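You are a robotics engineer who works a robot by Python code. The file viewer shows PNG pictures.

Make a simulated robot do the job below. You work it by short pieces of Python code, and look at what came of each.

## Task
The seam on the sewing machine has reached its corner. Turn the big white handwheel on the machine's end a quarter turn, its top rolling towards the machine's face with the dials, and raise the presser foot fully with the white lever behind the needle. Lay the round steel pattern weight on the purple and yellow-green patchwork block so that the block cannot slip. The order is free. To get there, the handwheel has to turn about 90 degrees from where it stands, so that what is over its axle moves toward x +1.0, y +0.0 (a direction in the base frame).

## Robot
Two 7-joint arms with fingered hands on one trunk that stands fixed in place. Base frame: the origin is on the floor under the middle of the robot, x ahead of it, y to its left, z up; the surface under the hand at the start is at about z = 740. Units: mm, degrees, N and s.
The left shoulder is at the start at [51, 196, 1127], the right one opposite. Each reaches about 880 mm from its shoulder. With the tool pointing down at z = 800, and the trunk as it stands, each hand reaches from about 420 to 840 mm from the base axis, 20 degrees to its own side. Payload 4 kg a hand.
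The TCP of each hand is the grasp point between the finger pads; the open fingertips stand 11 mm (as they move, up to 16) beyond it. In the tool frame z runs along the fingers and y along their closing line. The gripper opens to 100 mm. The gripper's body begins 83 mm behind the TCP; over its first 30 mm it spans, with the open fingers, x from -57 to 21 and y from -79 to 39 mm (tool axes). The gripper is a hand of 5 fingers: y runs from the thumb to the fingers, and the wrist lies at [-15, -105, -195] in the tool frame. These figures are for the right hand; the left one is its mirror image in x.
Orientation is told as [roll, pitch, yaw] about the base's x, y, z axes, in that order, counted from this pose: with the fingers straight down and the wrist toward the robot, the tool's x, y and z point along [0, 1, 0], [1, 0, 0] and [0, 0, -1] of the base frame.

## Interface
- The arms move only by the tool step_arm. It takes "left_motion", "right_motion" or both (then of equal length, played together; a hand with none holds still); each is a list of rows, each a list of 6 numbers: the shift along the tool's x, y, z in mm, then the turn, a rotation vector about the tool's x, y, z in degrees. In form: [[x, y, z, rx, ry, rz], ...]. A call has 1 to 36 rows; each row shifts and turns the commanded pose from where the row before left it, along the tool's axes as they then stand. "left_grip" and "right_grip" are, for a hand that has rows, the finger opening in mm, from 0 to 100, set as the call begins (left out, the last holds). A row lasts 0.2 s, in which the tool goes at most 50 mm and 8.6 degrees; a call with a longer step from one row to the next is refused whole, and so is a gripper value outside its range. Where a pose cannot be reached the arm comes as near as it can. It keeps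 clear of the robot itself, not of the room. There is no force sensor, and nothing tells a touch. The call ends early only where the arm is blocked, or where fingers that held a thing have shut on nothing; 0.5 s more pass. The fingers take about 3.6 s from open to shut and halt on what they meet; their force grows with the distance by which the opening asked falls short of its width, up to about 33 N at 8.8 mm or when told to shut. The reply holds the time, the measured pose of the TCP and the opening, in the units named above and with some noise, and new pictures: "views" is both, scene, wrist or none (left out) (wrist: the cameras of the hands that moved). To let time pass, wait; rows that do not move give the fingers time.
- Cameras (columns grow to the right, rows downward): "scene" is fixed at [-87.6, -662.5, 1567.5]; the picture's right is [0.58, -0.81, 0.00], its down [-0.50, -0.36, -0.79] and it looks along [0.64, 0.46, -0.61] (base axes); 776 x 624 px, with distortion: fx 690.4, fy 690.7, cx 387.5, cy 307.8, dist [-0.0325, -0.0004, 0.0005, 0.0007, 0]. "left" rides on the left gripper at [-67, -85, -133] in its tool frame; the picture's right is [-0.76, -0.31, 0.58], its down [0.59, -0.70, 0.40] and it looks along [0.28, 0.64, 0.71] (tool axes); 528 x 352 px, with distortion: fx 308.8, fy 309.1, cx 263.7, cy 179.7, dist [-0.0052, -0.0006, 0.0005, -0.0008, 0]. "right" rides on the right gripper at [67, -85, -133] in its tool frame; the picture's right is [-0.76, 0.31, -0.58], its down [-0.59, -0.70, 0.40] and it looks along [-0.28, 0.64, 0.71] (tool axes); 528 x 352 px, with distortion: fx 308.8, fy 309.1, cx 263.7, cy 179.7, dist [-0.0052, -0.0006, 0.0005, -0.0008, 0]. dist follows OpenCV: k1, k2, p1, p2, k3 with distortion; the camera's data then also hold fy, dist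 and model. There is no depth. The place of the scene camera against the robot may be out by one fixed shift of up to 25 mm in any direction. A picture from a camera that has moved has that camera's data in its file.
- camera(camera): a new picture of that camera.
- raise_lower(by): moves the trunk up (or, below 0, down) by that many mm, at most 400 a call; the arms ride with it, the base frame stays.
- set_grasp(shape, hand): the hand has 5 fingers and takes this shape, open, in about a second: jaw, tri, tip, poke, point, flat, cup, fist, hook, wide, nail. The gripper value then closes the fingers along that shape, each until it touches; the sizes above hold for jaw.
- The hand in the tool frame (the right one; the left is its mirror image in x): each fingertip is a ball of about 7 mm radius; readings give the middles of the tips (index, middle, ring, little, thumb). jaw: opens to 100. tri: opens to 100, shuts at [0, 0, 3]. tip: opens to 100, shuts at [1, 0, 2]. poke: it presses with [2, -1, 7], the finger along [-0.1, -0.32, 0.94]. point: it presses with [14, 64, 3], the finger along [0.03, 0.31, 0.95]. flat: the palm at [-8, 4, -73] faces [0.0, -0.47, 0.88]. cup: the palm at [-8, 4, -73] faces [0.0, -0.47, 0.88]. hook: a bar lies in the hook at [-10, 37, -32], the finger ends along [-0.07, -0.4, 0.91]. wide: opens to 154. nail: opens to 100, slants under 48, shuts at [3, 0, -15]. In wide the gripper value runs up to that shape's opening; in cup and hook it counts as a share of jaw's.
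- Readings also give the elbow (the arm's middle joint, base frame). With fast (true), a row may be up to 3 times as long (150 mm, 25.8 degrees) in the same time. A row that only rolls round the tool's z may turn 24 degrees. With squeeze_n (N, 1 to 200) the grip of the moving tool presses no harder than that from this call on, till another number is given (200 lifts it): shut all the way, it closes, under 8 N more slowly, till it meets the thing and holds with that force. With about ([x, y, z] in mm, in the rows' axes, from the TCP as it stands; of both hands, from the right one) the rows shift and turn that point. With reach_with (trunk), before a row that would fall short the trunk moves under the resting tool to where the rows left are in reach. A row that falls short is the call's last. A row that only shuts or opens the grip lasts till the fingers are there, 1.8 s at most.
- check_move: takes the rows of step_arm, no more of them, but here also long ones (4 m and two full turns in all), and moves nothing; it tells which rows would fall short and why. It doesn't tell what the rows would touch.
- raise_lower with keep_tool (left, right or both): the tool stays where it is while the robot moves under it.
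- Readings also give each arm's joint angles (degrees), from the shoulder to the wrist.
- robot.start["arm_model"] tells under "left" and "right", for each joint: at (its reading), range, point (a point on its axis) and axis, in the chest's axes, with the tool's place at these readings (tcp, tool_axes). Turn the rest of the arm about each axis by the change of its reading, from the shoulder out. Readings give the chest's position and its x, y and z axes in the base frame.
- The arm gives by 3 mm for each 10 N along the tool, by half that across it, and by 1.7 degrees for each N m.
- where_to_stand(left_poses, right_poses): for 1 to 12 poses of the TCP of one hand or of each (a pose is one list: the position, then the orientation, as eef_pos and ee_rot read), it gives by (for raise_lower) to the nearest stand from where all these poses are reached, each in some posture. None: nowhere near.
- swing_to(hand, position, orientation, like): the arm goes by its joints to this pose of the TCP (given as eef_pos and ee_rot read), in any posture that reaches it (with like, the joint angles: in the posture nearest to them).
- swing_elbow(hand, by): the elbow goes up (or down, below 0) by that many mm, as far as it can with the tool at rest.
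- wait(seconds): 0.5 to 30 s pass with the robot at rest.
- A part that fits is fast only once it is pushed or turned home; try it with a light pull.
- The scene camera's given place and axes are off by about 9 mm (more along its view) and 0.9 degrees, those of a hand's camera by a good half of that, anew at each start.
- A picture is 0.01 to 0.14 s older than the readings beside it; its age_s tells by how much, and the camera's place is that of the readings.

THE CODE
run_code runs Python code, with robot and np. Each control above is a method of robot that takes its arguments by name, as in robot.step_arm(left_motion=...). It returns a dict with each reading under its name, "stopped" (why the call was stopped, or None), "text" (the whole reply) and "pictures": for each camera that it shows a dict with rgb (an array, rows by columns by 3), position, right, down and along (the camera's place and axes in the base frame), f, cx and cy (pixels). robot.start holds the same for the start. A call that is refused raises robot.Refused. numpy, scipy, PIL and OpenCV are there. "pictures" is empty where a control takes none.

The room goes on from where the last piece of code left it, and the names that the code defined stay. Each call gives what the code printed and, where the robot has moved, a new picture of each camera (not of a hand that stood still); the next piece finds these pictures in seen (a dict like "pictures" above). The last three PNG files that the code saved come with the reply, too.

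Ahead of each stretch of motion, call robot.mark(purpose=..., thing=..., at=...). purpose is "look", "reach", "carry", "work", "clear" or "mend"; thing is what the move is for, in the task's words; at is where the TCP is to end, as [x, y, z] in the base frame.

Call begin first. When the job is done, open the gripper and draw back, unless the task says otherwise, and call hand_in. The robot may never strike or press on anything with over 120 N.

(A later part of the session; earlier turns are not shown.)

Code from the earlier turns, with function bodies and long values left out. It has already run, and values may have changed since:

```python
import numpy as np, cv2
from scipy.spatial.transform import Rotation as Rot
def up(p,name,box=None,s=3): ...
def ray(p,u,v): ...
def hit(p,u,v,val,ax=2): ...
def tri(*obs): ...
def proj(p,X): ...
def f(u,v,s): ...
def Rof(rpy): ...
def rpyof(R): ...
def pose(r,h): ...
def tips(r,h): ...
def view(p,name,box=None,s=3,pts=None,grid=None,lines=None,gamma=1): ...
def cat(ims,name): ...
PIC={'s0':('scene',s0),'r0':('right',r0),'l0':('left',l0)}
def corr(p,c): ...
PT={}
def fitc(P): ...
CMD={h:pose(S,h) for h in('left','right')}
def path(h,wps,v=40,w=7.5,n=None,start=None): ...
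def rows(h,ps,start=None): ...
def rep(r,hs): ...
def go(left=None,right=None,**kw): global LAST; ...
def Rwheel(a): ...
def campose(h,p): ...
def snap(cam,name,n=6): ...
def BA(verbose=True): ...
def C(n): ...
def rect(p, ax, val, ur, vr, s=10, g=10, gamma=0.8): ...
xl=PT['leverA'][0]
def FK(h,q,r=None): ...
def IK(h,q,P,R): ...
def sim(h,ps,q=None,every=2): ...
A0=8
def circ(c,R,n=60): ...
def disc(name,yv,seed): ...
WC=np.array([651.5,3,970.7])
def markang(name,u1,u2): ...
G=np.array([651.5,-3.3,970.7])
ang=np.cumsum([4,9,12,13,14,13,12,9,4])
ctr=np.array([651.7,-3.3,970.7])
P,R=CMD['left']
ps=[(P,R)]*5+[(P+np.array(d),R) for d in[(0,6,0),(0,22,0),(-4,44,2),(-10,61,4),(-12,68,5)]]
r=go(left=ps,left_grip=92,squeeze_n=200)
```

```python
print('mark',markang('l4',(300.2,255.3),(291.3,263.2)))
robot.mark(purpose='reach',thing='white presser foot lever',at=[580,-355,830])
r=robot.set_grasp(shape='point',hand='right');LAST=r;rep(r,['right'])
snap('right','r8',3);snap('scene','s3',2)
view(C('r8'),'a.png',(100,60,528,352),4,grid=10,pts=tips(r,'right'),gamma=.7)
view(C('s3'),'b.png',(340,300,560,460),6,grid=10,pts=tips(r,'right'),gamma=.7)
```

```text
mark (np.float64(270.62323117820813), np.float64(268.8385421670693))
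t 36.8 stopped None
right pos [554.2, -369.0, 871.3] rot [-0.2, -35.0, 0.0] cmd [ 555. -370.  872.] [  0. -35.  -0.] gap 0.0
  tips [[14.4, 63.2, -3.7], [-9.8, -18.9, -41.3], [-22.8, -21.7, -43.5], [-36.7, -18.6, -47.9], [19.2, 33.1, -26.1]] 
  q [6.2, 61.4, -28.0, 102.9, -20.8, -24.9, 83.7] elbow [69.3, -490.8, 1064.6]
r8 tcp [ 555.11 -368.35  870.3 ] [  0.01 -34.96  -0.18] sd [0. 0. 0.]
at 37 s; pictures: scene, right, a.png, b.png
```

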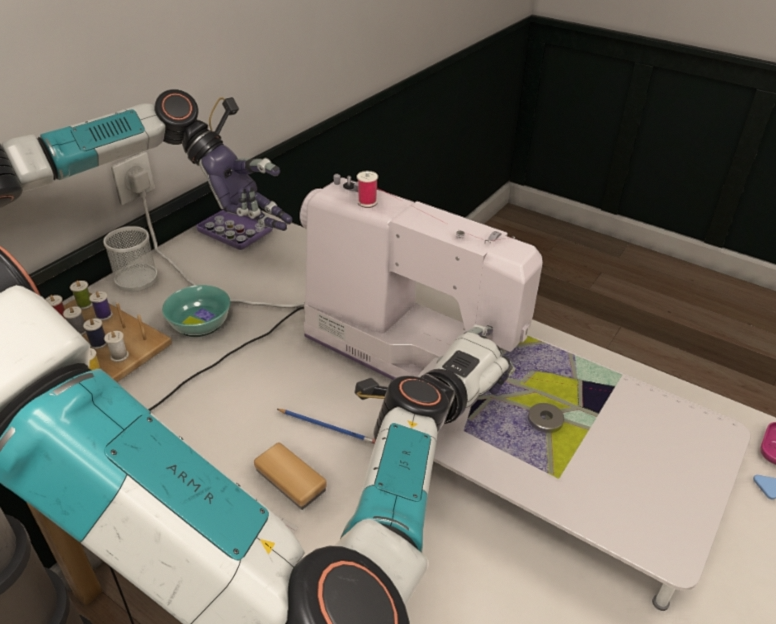

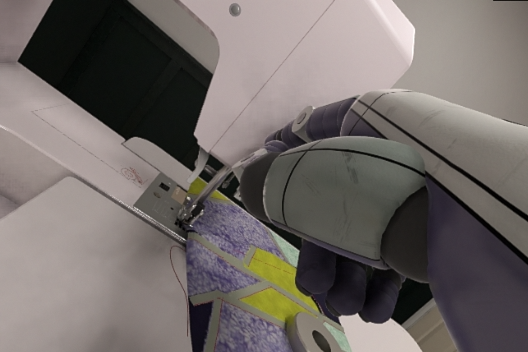

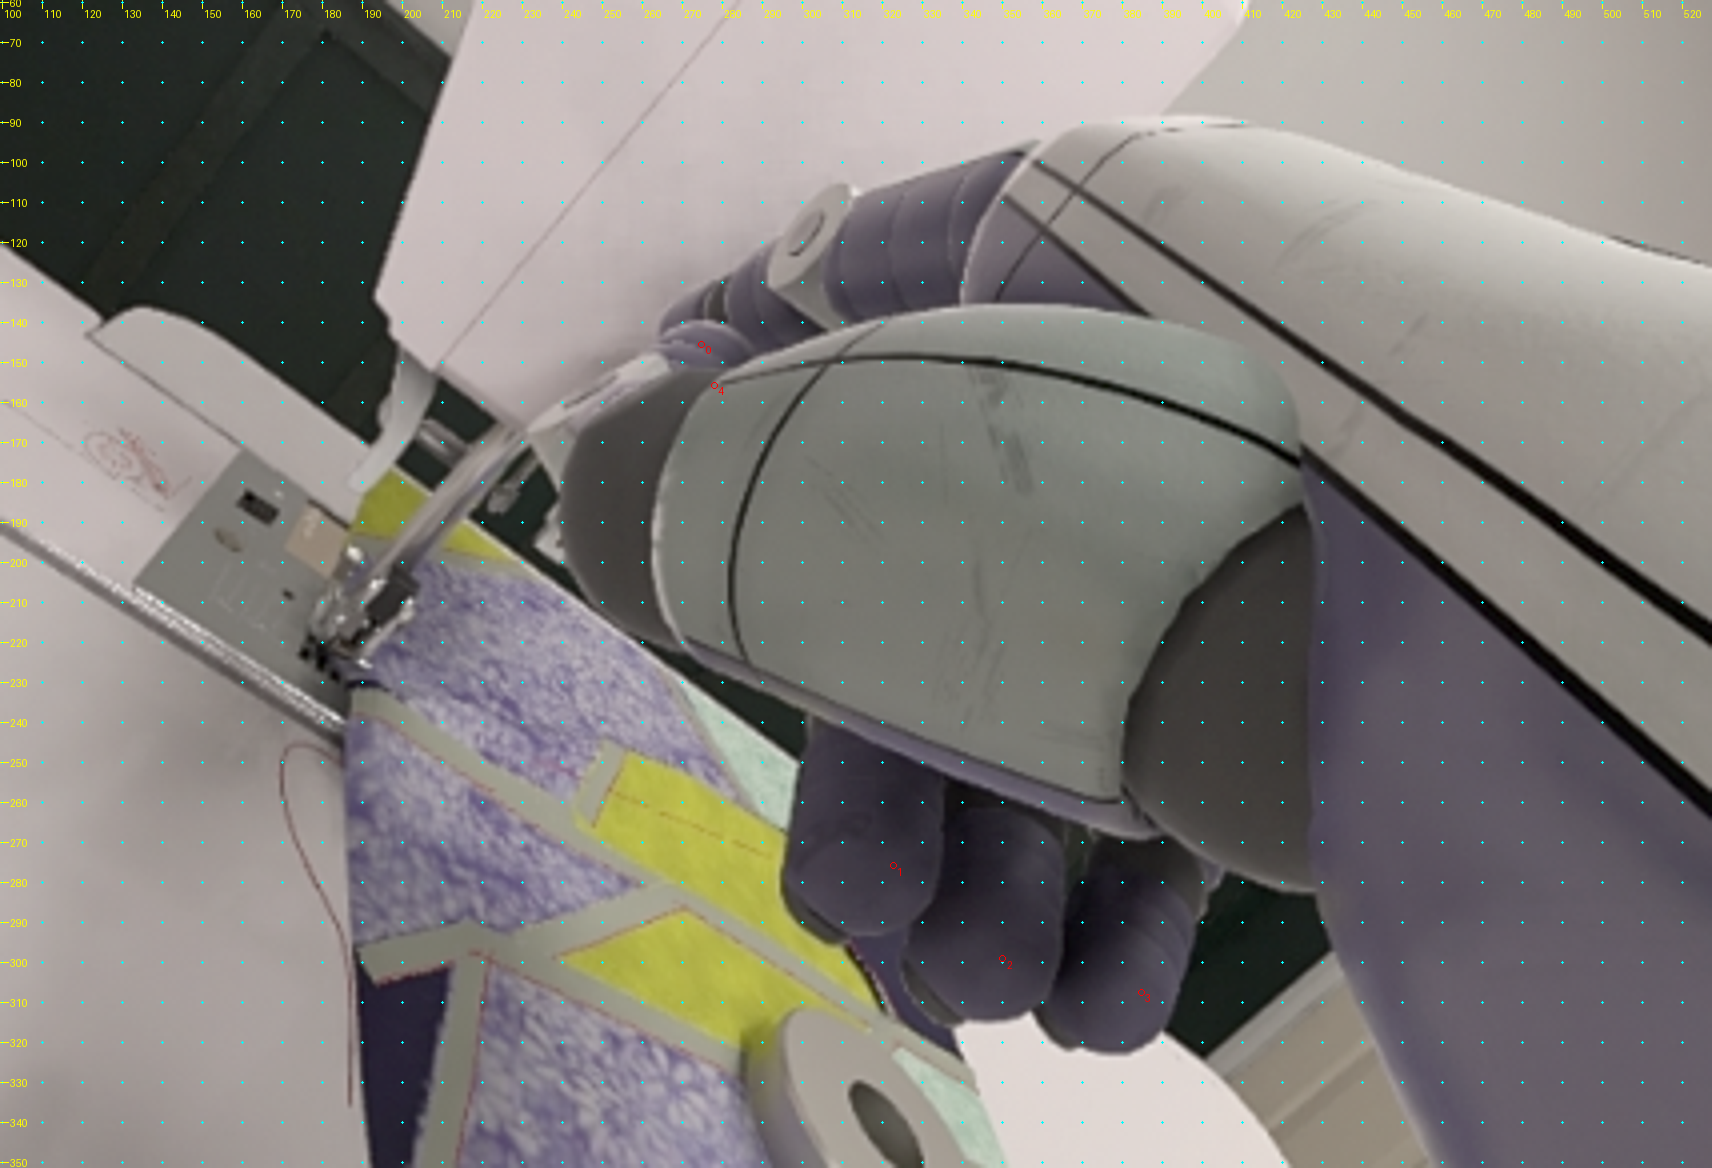

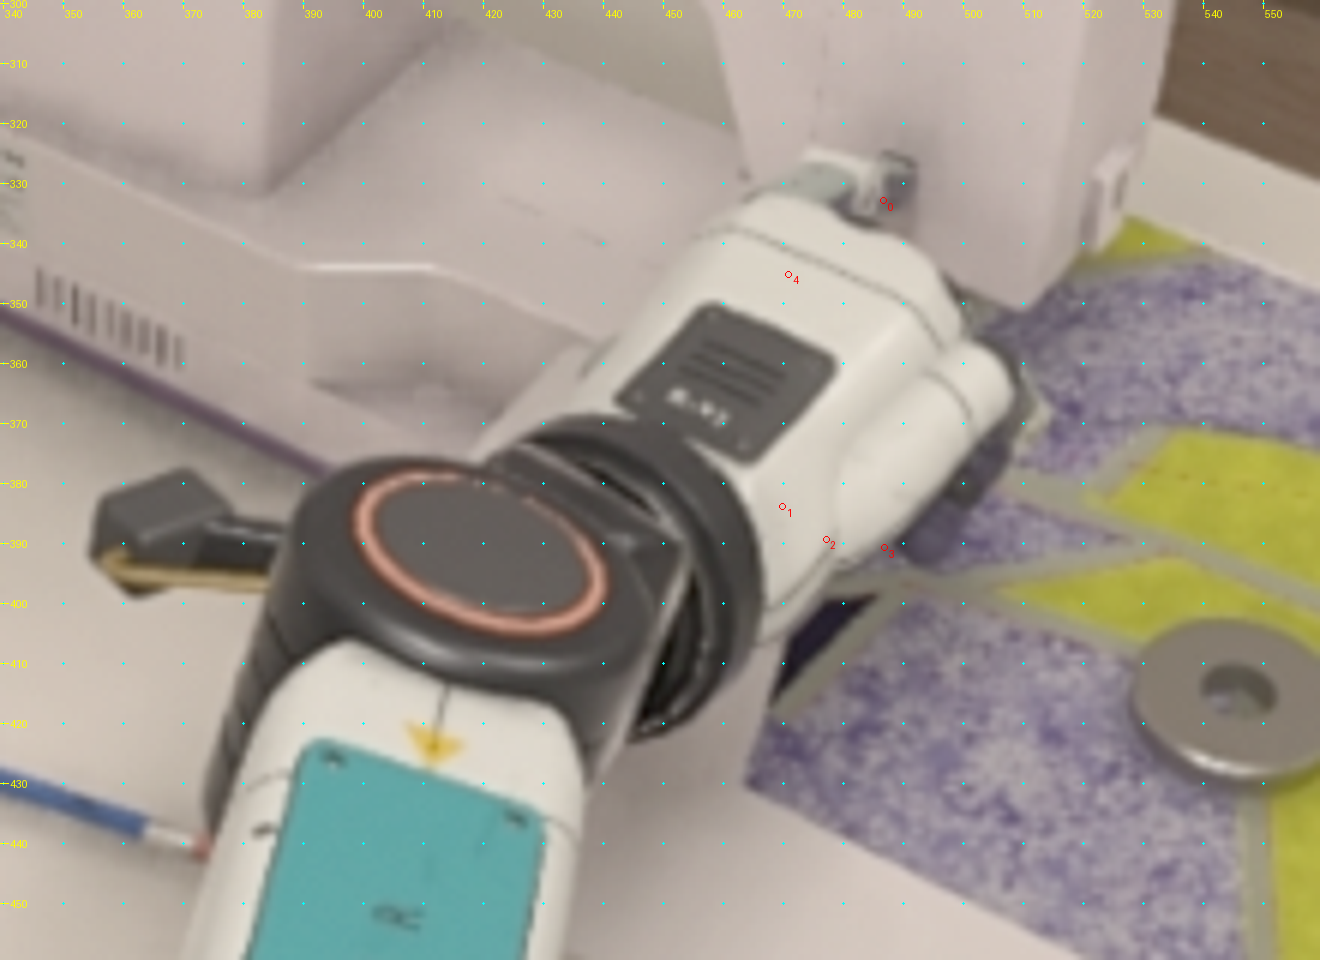

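```python
def trixy(*obs):
    A=np.zeros((2,2));b=np.zeros(2)
    for k,u,v in obs:
        o,d=ray(C(k),u,v);d=d[:2]/np.linalg.norm(d[:2]);M=np.eye(2)-np.outer(d,d);A+=M;b+=M@o[:2]
    return np.linalg.solve(A,b)
print('bar',trixy(('r4',184,0),('r5',226,168)),trixy(('r4',175,19),('r5',200,197)))
print('foot release',tri((C('r4'),148,33),(C('r5'),198,205)))
TIP=np.array([14.4,63.2,-3.7]);FD=np.array([.03,.31,.95]);FD/=np.linalg.norm(FD)
def Rpoint(tilt,roll,yaw):
    xt=np.array([1.,0,0]);xt-=FD*(xt@FD);xt/=np.linalg.norm(xt);T=np.stack([FD,xt,np.cross(FD,xt)],1)
    B=Rot.from_euler('xyz',[-roll,tilt,yaw],degrees=True).as_matrix()
    return B@T.T
RP=Rpoint(33,25,3);print(rpyof(RP))
def tp(X,R=None):
    R=RP if R is None else R
    return (np.array(X,float)-R@TIP,R)
P,R=tp((629,-342,856))
for n,x in dict(dip=(-10,-12,-28),mid=(-9.8,-18.9,-41.3),ring=(-22.8,-21.7,-43.5),pip=(-10,10,-18),thumb=(19,33,-26),tmp=(22,-15,-55),cam=(67,-85,-133),wrist=(-15,-105,-195)).items():print(n,P+R@x)
ps=path('right',[tp((602,-347,880),Rpoint(35,14,2)),tp((610,-342.5,858))],v=14,w=6)
sim('right',ps+[tp((629,-342,856)),tp((631,-320,858)),tp((631,-295,870))])
print(robot.check_move(right_motion=rows('right',ps))['text'])
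```

```text
bar [ 633.58 -347.01] [ 634.88 -346.45]
foot release (array([ 616.3, -347. ,  845.3]), [2.3, 2.3])
[-26.5  -33.85  31.27]
dip [ 565.79 -393.25  841.22]
mid [ 552.09 -394.41  847.18]
ring [ 551.93 -406.97  852.08]
pip [ 587.98 -384.99  846.04]
thumb [ 591.74 -348.17  854.05]
tmp [ 537.83 -362.62  847.75]
cam [ 425.5  -343.    850.05]
wrist [ 391.19 -417.31  915.38]
0 [ 555. -371.  868.] [  6.  61. -28. 101. -23. -23.  83.] 0.0 elbow [  71. -489. 1062.] wrist [ 357. -387.  967.]
2 [ 557. -376.  847.] [  5.  58. -27.  96. -33. -15.  80.] 0.0 elbow [  69. -480. 1048.] wrist [ 358. -400.  942.]
4 [ 568. -382.  828.] [  5.  53. -23.  89. -44.  -4.  76.] 0.0 elbow [  72. -462. 1024.] wrist [ 369. -415.  921.]
6 [ 590. -383.  823.] [ 10.  50. -25.  84. -46.  -1.  74.] 0.0 elbow [  91. -452. 1016.] wrist [ 391. -417.  915.]
8 [ 592. -336.  837.] [ 16.  54. -37.  91. -41. -13.  75.] 0.0 elbow [ 108. -463. 1035.] wrist [ 393. -370.  929.]
every row is in reach
right fingertips at the last pose, as now bent (base frame): [[610.0, -342.0, 859.0], [533.0, -394.0, 849.0], [533.0, -407.0, 855.0], [536.0, -418.0, 865.0], [573.0, -348.0, 856.0]]
at 37 s; pictures: scene
```

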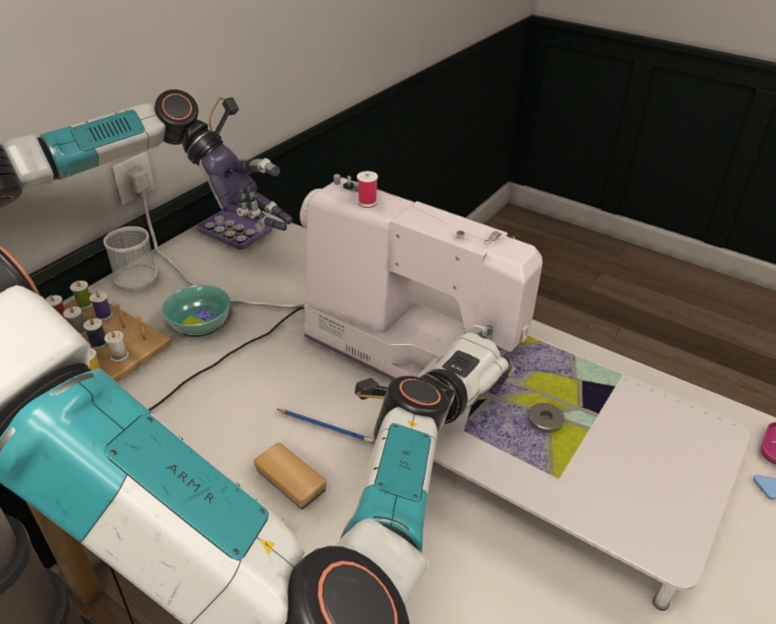

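```python
RP=Rpoint(33,23,-8);print(rpyof(RP))
ps=path('right',[tp((602,-347,880),Rpoint(35,13,-4)),tp((609,-341,859))],v=14,w=6)
sim('right',ps+[tp((629,-342,856)),tp((631,-320,858)),tp((631,-295,870))])
robot.mark(purpose='reach',thing='white presser foot lever',at=[float(x) for x in tp((626,-341,858))[0].round()])
r=go(right=ps)
def tipof(name,r):
    P,R=campose('right',PIC[name][1]);return P+R@np.array(r['right_fingertips'][0])
snap('right','r9',3);snap('scene','s4',2);print('tip',tipof('r9',r),tips(r,'right')[0])
LEV=[(628.3,y,z) for y,z in[(-323,877),(-329,863),(-329.5,852),(-333.8,852),(-333.8,866),(-331,877)]]
BAR=[(634.5,-347,845),(634.5,-347,880)];EDGE=[(618.3,-314,883),(618.3,-320,880),(618.3,-385,880)]
view(C('r9'),'a.png',(190,70,340,200),9,grid=10,pts=[tipof('r9',r),PT['seam'],PT['plate'],PT['hole']],lines=[LEV,BAR,EDGE],gamma=.8)
view(C('s4'),'b.png',(440,310,530,400),10,grid=10,pts=[tipof('r9',r)],gamma=.7)
```

```text
[-24.7  -34.62  18.16]
0 [ 555. -370.  867.] [  6.  60. -28. 102. -23. -24.  83.] 0.0 elbow [  71. -488. 1060.] wrist [ 356. -383.  966.]
2 [ 554. -371.  841.] [  5.  56. -28.  99. -34. -24.  79.] 0.0 elbow [  69. -473. 1038.] wrist [ 354. -373.  936.]
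4 [ 563. -372.  825.] [  7.  53. -30.  95. -40. -24.  75.] 0.0 elbow [  75. -460. 1022.] wrist [ 360. -367.  917.]
6 [ 585. -351.  824.] [ 12.  50. -34.  93. -38. -25.  72.] 0.0 elbow [  98. -448. 1014.] wrist [ 382. -346.  916.]
7 [ 585. -326.  836.] [ 14.  50. -37.  96. -34. -30.  68.] 0.0 elbow [ 104. -448. 1015.] wrist [ 382. -321.  928.]
t 38.4 stopped None
right pos [563.4, -367.7, 824.3] rot [-24.7, -34.8, 18.1] cmd [ 562.71 -371.58  825.28] [-24.7  -34.62  18.16] gap 0.0
  tips [[13.5, 61.8, -3.2], [-9.0, -19.0, -44.9], [-23.2, -22.1, -50.8], [-33.5, -19.3, -55.0], [17.9, 31.4, -24.9]] 
  q [6.1, 52.4, -29.0, 95.6, -40.0, -24.0, 74.3] elbow [74.8, -456.5, 1019.0]
r9 tcp [ 564.08 -367.59  824.64] [-24.7  -34.89  18.14] sd [0. 0. 0.]
tip [ 609.5  -338.39  857.74] [ 608.89 -338.52  857.33]
at 38 s; pictures: scene, right, a.png, b.png
```

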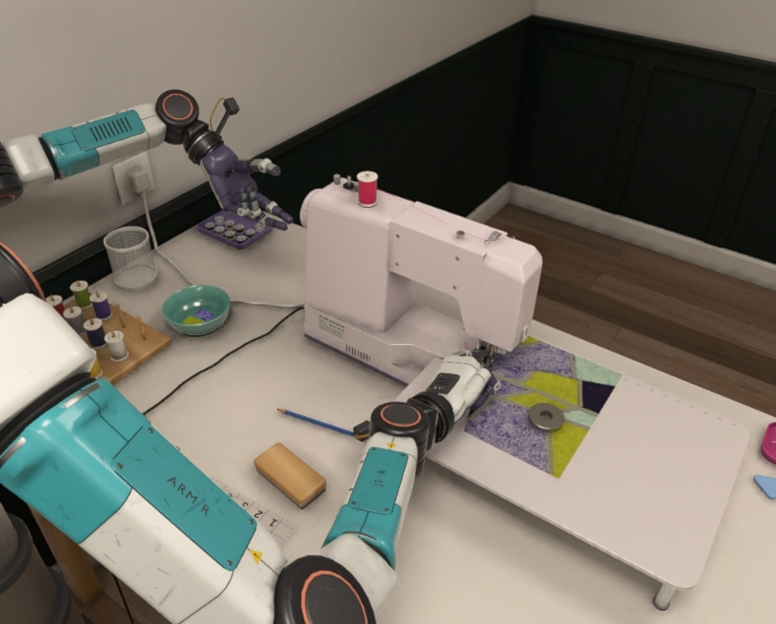

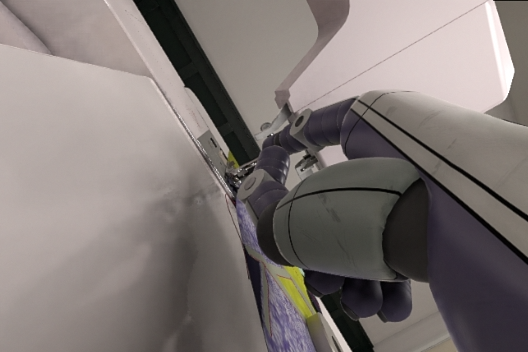

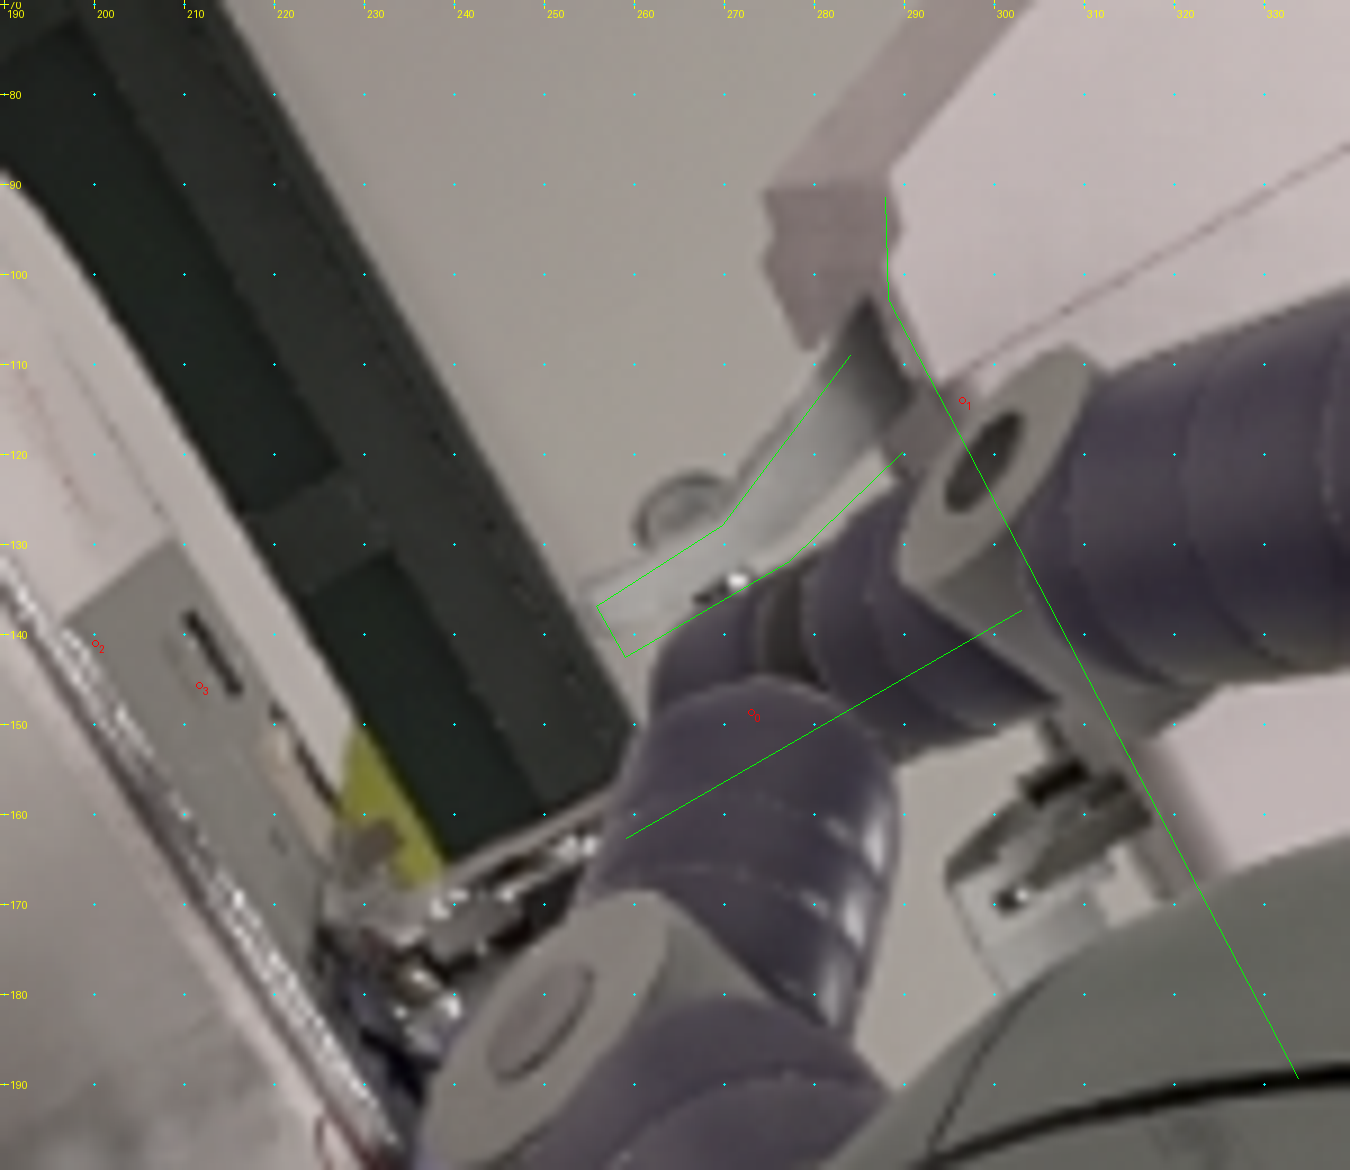

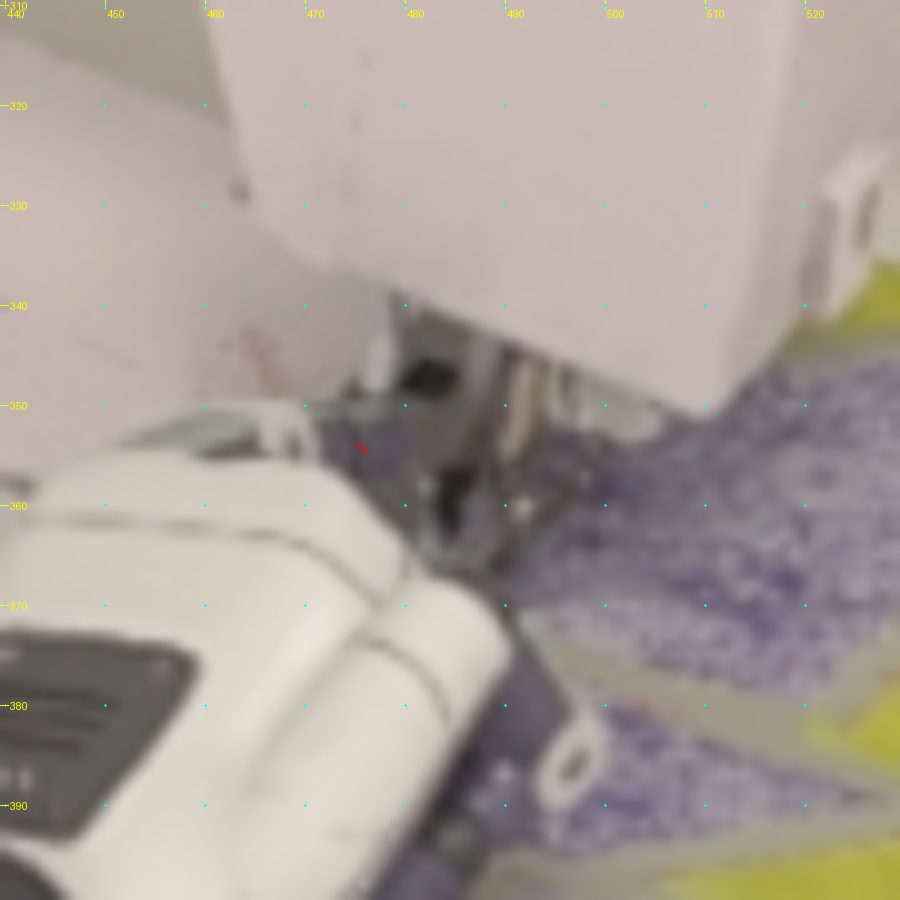

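```python
robot.mark(purpose='work',thing='white presser foot lever',at=[float(x) for x in tp((630,-305,866))[0].round()])
r=go(right=[tp(x) for x in[(613,-341.3,859),(619,-341.5,858.7),(623,-341.5,858.3),(625.5,-340.7,858),(627.5,-338.5,858),(629,-335.5,858)]])
def show(name,r,prev=None):
    snap('right',name,3);snap('scene','s'+name,2);t=tipof(name,r);print('tip',t,'cmd tip',CMD['right'][0]+CMD['right'][1]@TIP)
    cat([view(C(name),None,(190,70,340,210),7,grid=10,pts=[t,PT['seam'],PT['plate'],PT['hole']],lines=[LEV,BAR,EDGE],gamma=.8),view(C('s'+name),None,(440,310,530,400),9,grid=10,pts=[t],gamma=.7)],'a.png')
    cat([rect(C(k),0,xl,(-285,-370),(905,815),9) for k in([prev] if prev else [])+[name]],'b.png')
show('r10',r,'r9')
```

```text
t 40.1 stopped None
right pos [581.7, -365.0, 823.8] rot [-24.6, -34.8, 17.7] cmd [ 582.71 -366.08  824.28] [-24.7  -34.62  18.16] gap 93.1
  tips [[13.2, 61.7, -3.2], [-9.0, -19.0, -44.9], [-23.2, -22.1, -50.8], [-33.5, -19.3, -55.0], [17.9, 31.4, -24.9]] 
  q [10.6, 50.5, -31.1, 92.2, -37.9, -23.3, 72.0] elbow [91.1, -450.8, 1013.3]
r10 tcp [ 583.12 -366.72  824.28] [-24.63 -34.92  17.82] sd [0. 0. 0.]
tip [ 628.62 -338.09  857.47] cmd tip [ 629.  -335.5  858. ]
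at 40 s; pictures: scene, right, a.png, b.png
```

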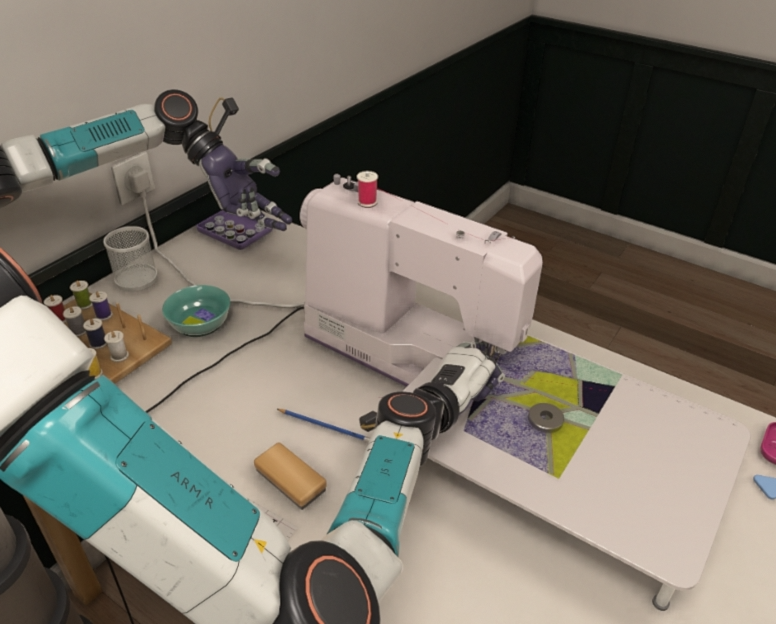

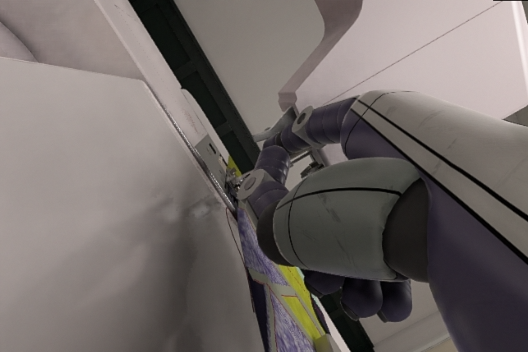

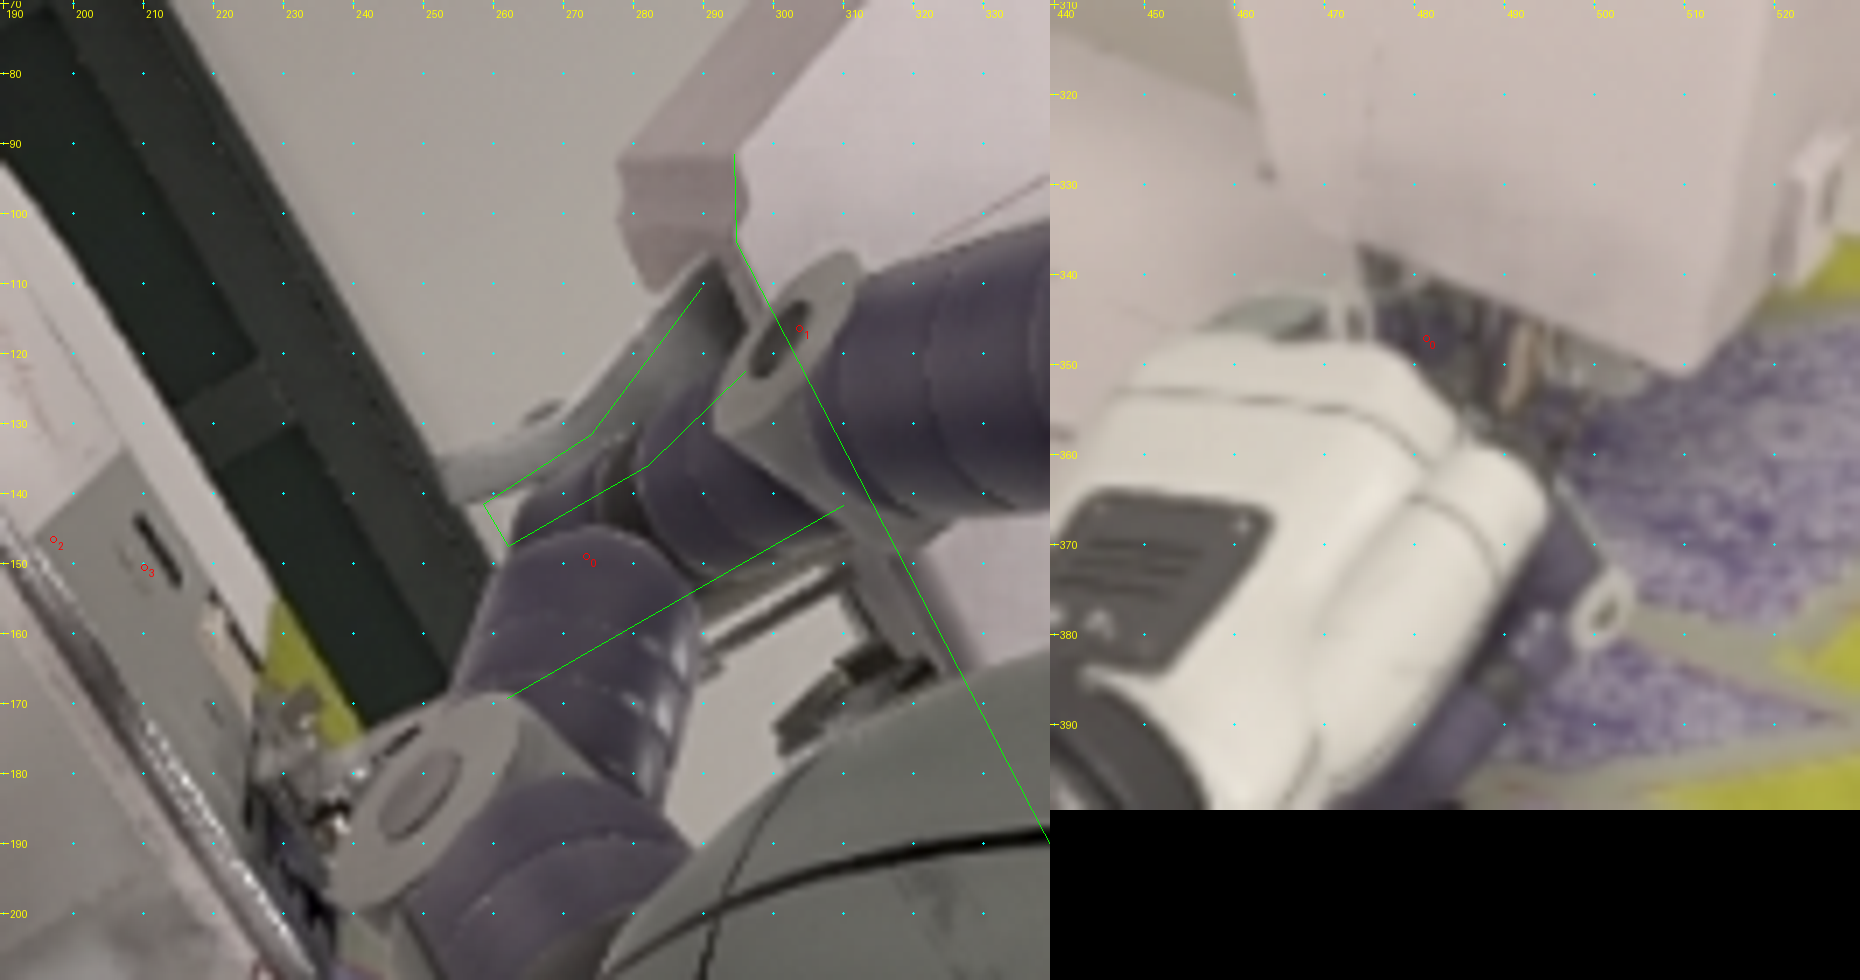

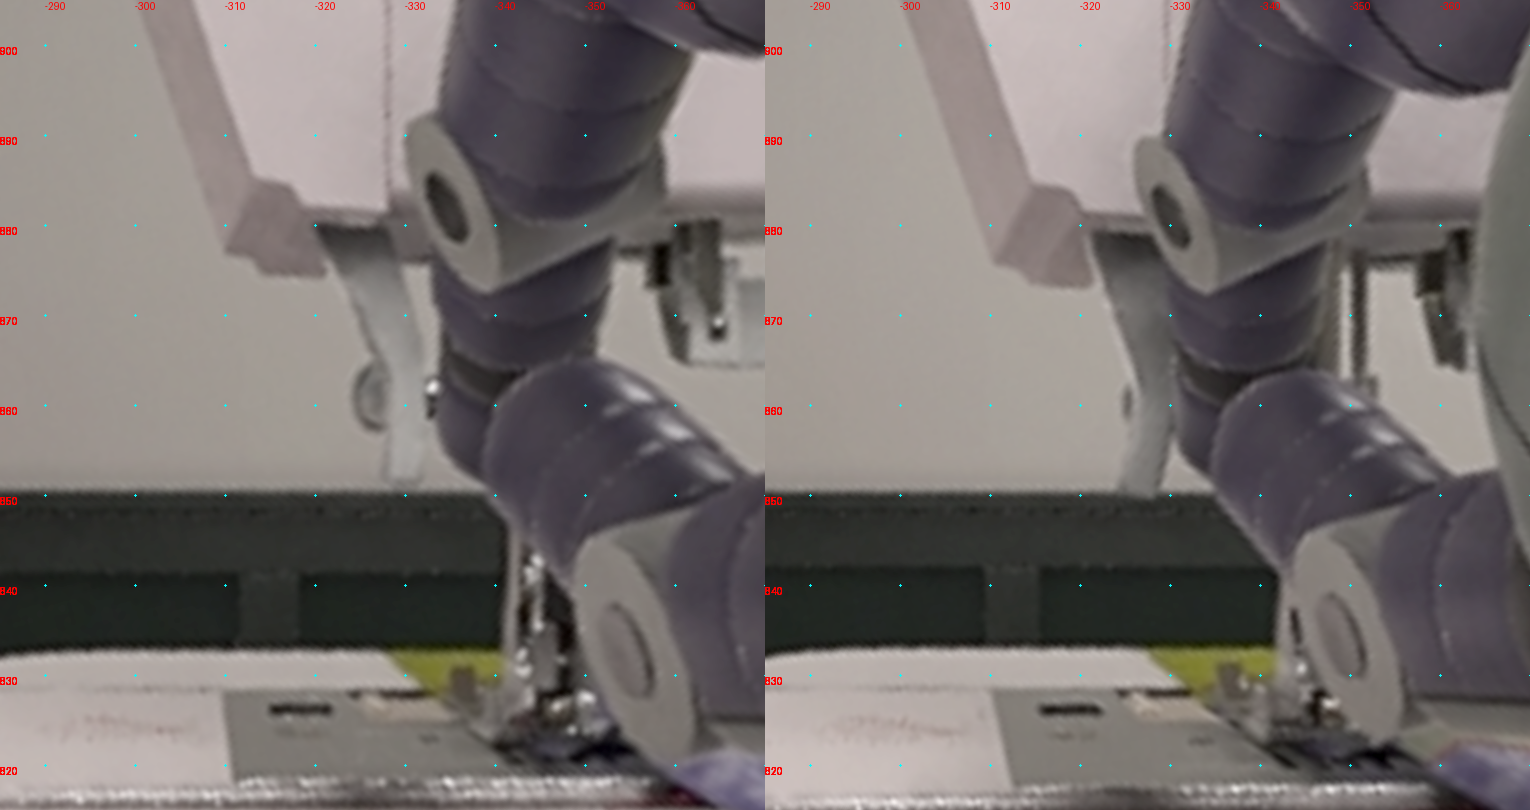

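```python
PIV=np.array([-325,882.5])
def arc(a,x=630.5,R=27.7): return (x,PIV[0]+R*np.sin(np.radians(a)),PIV[1]-R*np.cos(np.radians(a)))
r=go(right=[tp(arc(a)) for a in(-17,-10,-2,5,9)])
show('r11',r,'r10')
```

```text
t 41.8 stopped None
right pos [583.5, -351.8, 821.2] rot [-24.6, -34.4, 18.1] cmd [ 584.21 -351.25  821.42] [-24.7  -34.62  18.16] gap 93.1
  tips [[15.6, 61.4, -3.1], [-9.0, -19.0, -44.9], [-23.2, -22.1, -50.8], [-33.5, -19.3, -55.0], [17.9, 31.4, -24.9]] 
  q [12.0, 49.9, -33.8, 92.6, -37.5, -25.0, 71.4] elbow [96.4, -447.6, 1014.4]
r11 tcp [ 583.69 -352.32  820.99] [-24.57 -34.41  18.1 ] sd [0. 0. 0.]
tip [ 628.99 -321.22  852.67] cmd tip [ 630.5  -320.67  855.14]
at 42 s; pictures: scene, right, a.png, b.png
```

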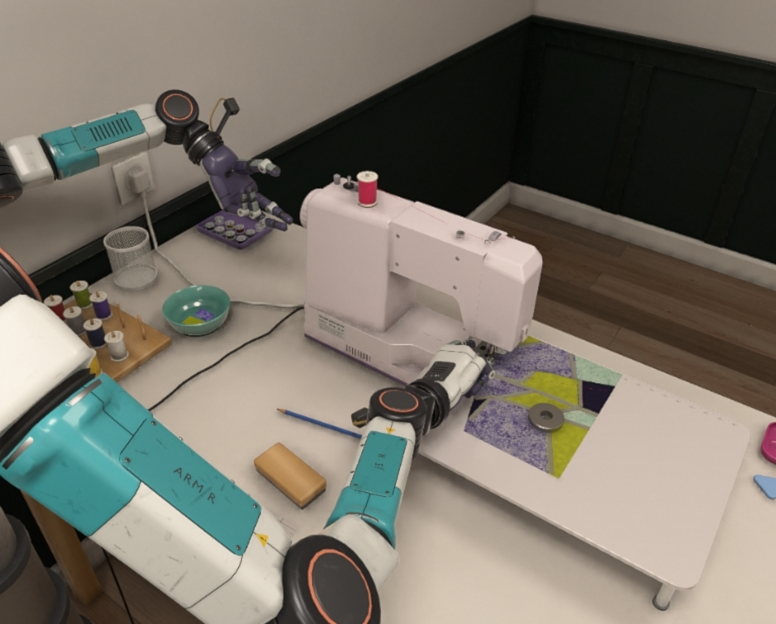

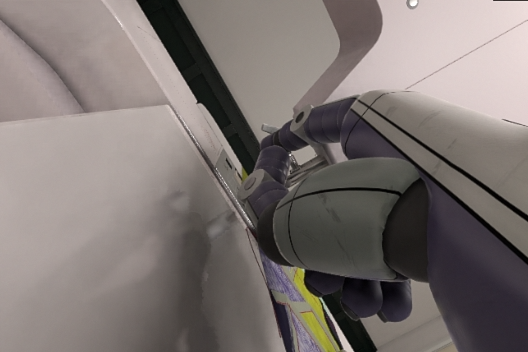

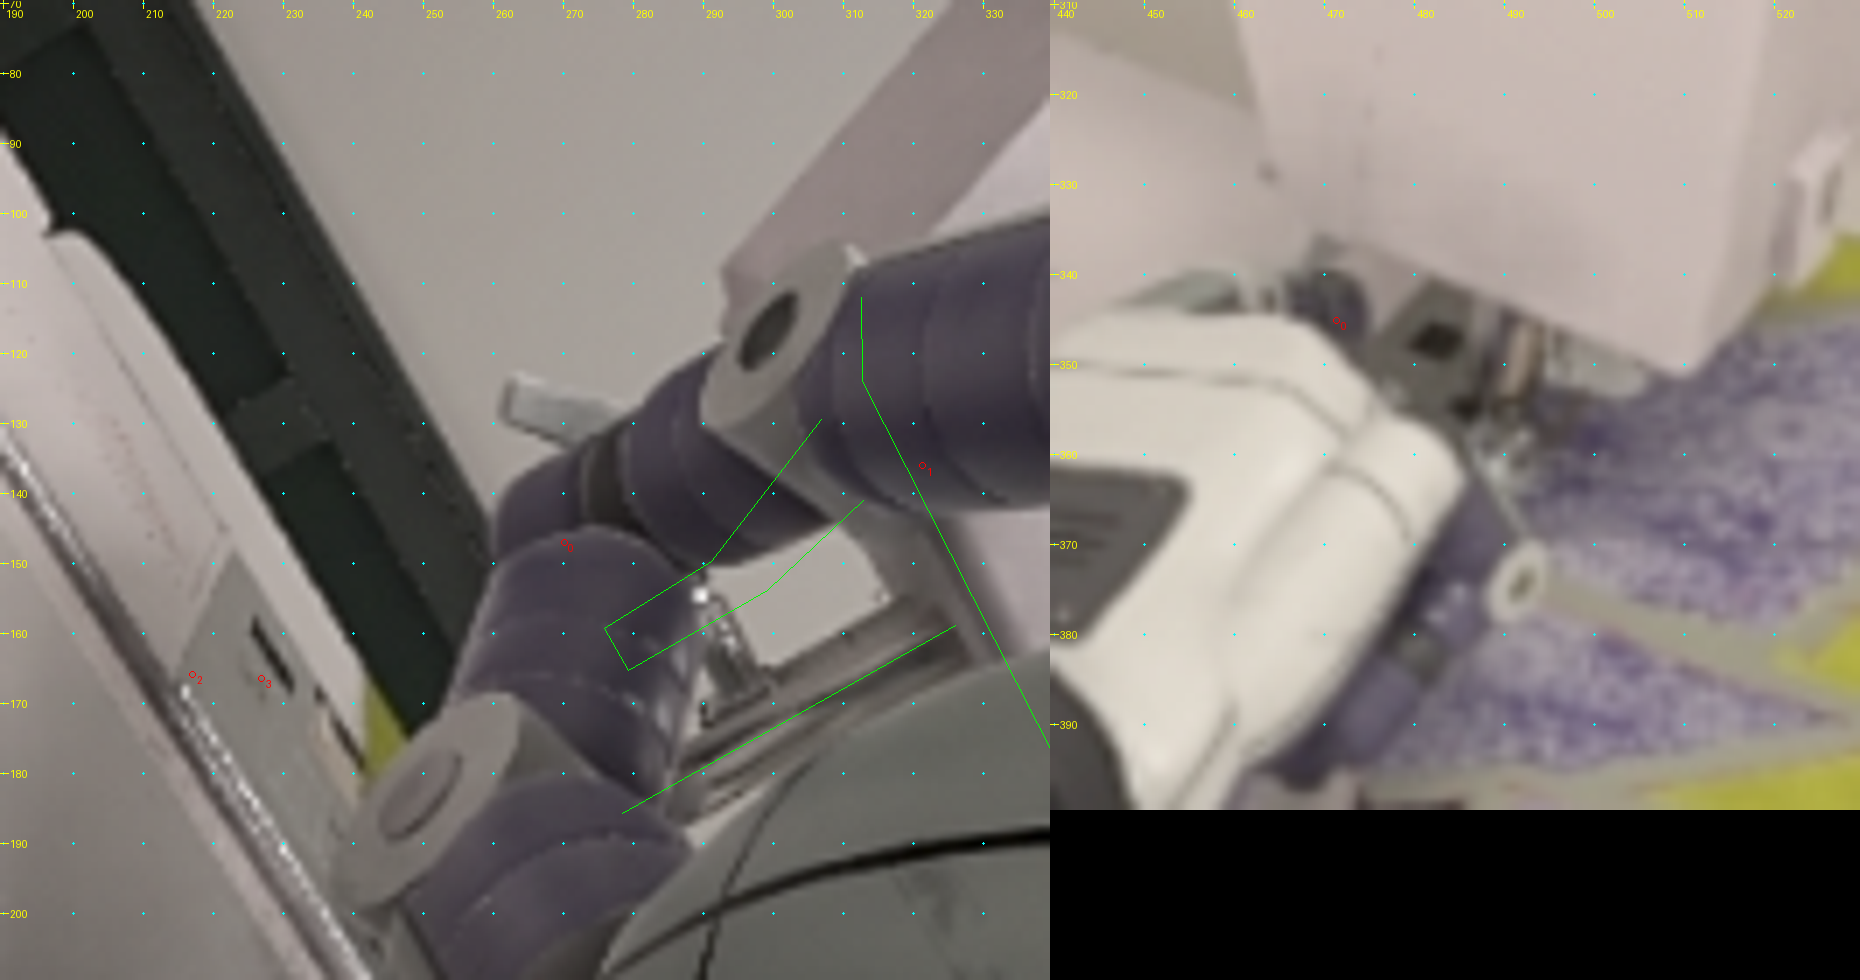

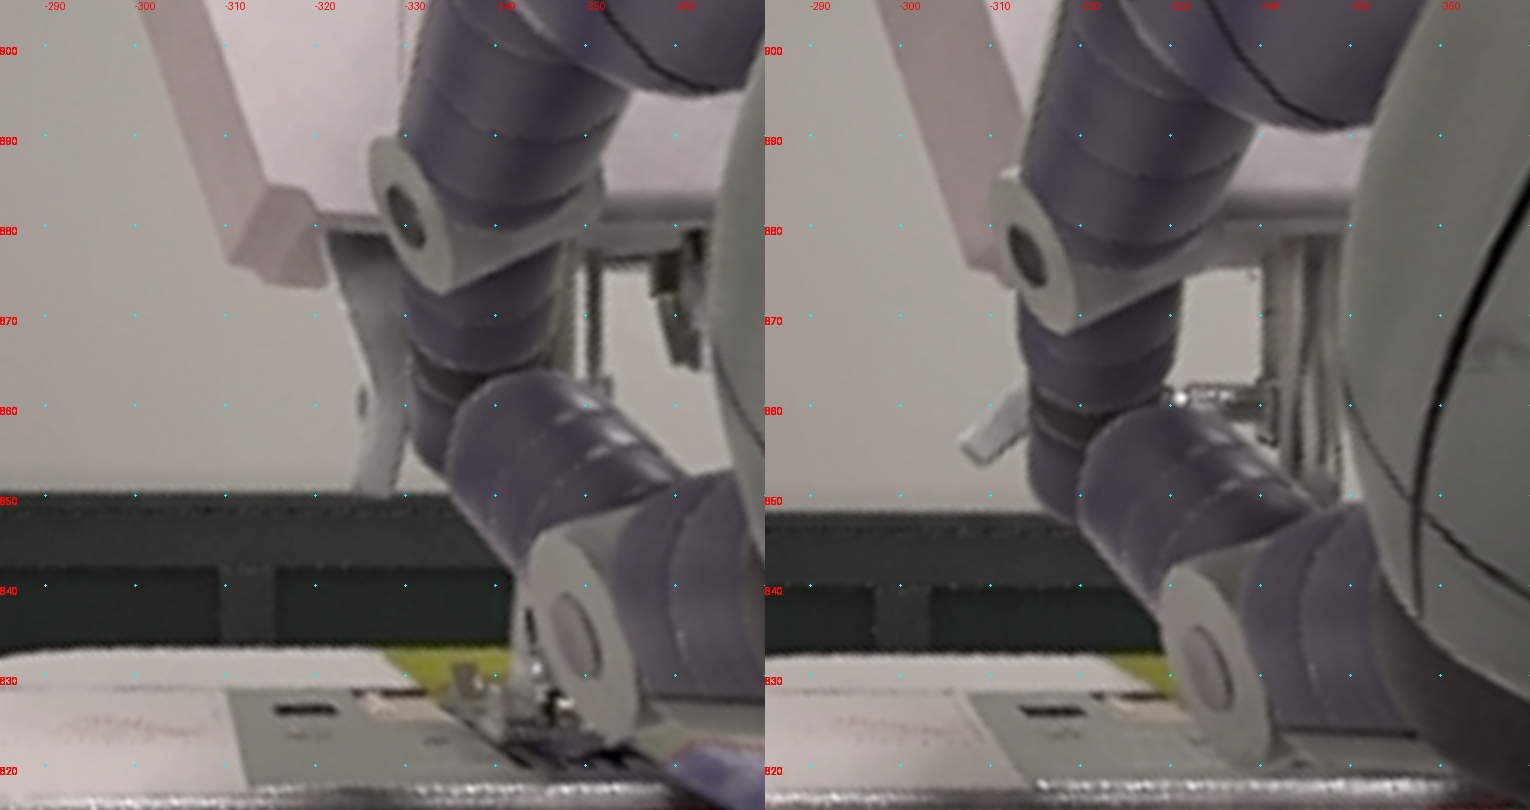

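```python
PIV=np.array([-325,882.])
r=go(right=[tp(arc(a,631,26)) for a in(16,23,28)])
show('r12',r,'r11')
```

```text
t 43.0 stopped None
right pos [583.5, -343.3, 824.5] rot [-24.8, -34.2, 18.2] cmd [ 584.71 -343.38  825.33] [-24.7  -34.62  18.16] gap 93.1
  tips [[12.0, 60.1, -1.8], [-9.0, -19.0, -44.9], [-23.2, -22.1, -50.8], [-33.5, -19.3, -55.0], [17.9, 31.4, -24.9]] 
  q [12.7, 50.0, -34.7, 93.7, -36.1, -26.4, 70.1] elbow [99.2, -448.2, 1011.8]
r12 tcp [ 585.72 -343.15  824.85] [-24.61 -34.4   18.31] sd [0. 0. 0.]
tip [ 630.93 -315.91  856.04] cmd tip [ 631.   -312.79  859.04]
at 43 s; pictures: scene, right, a.png, b.png
```

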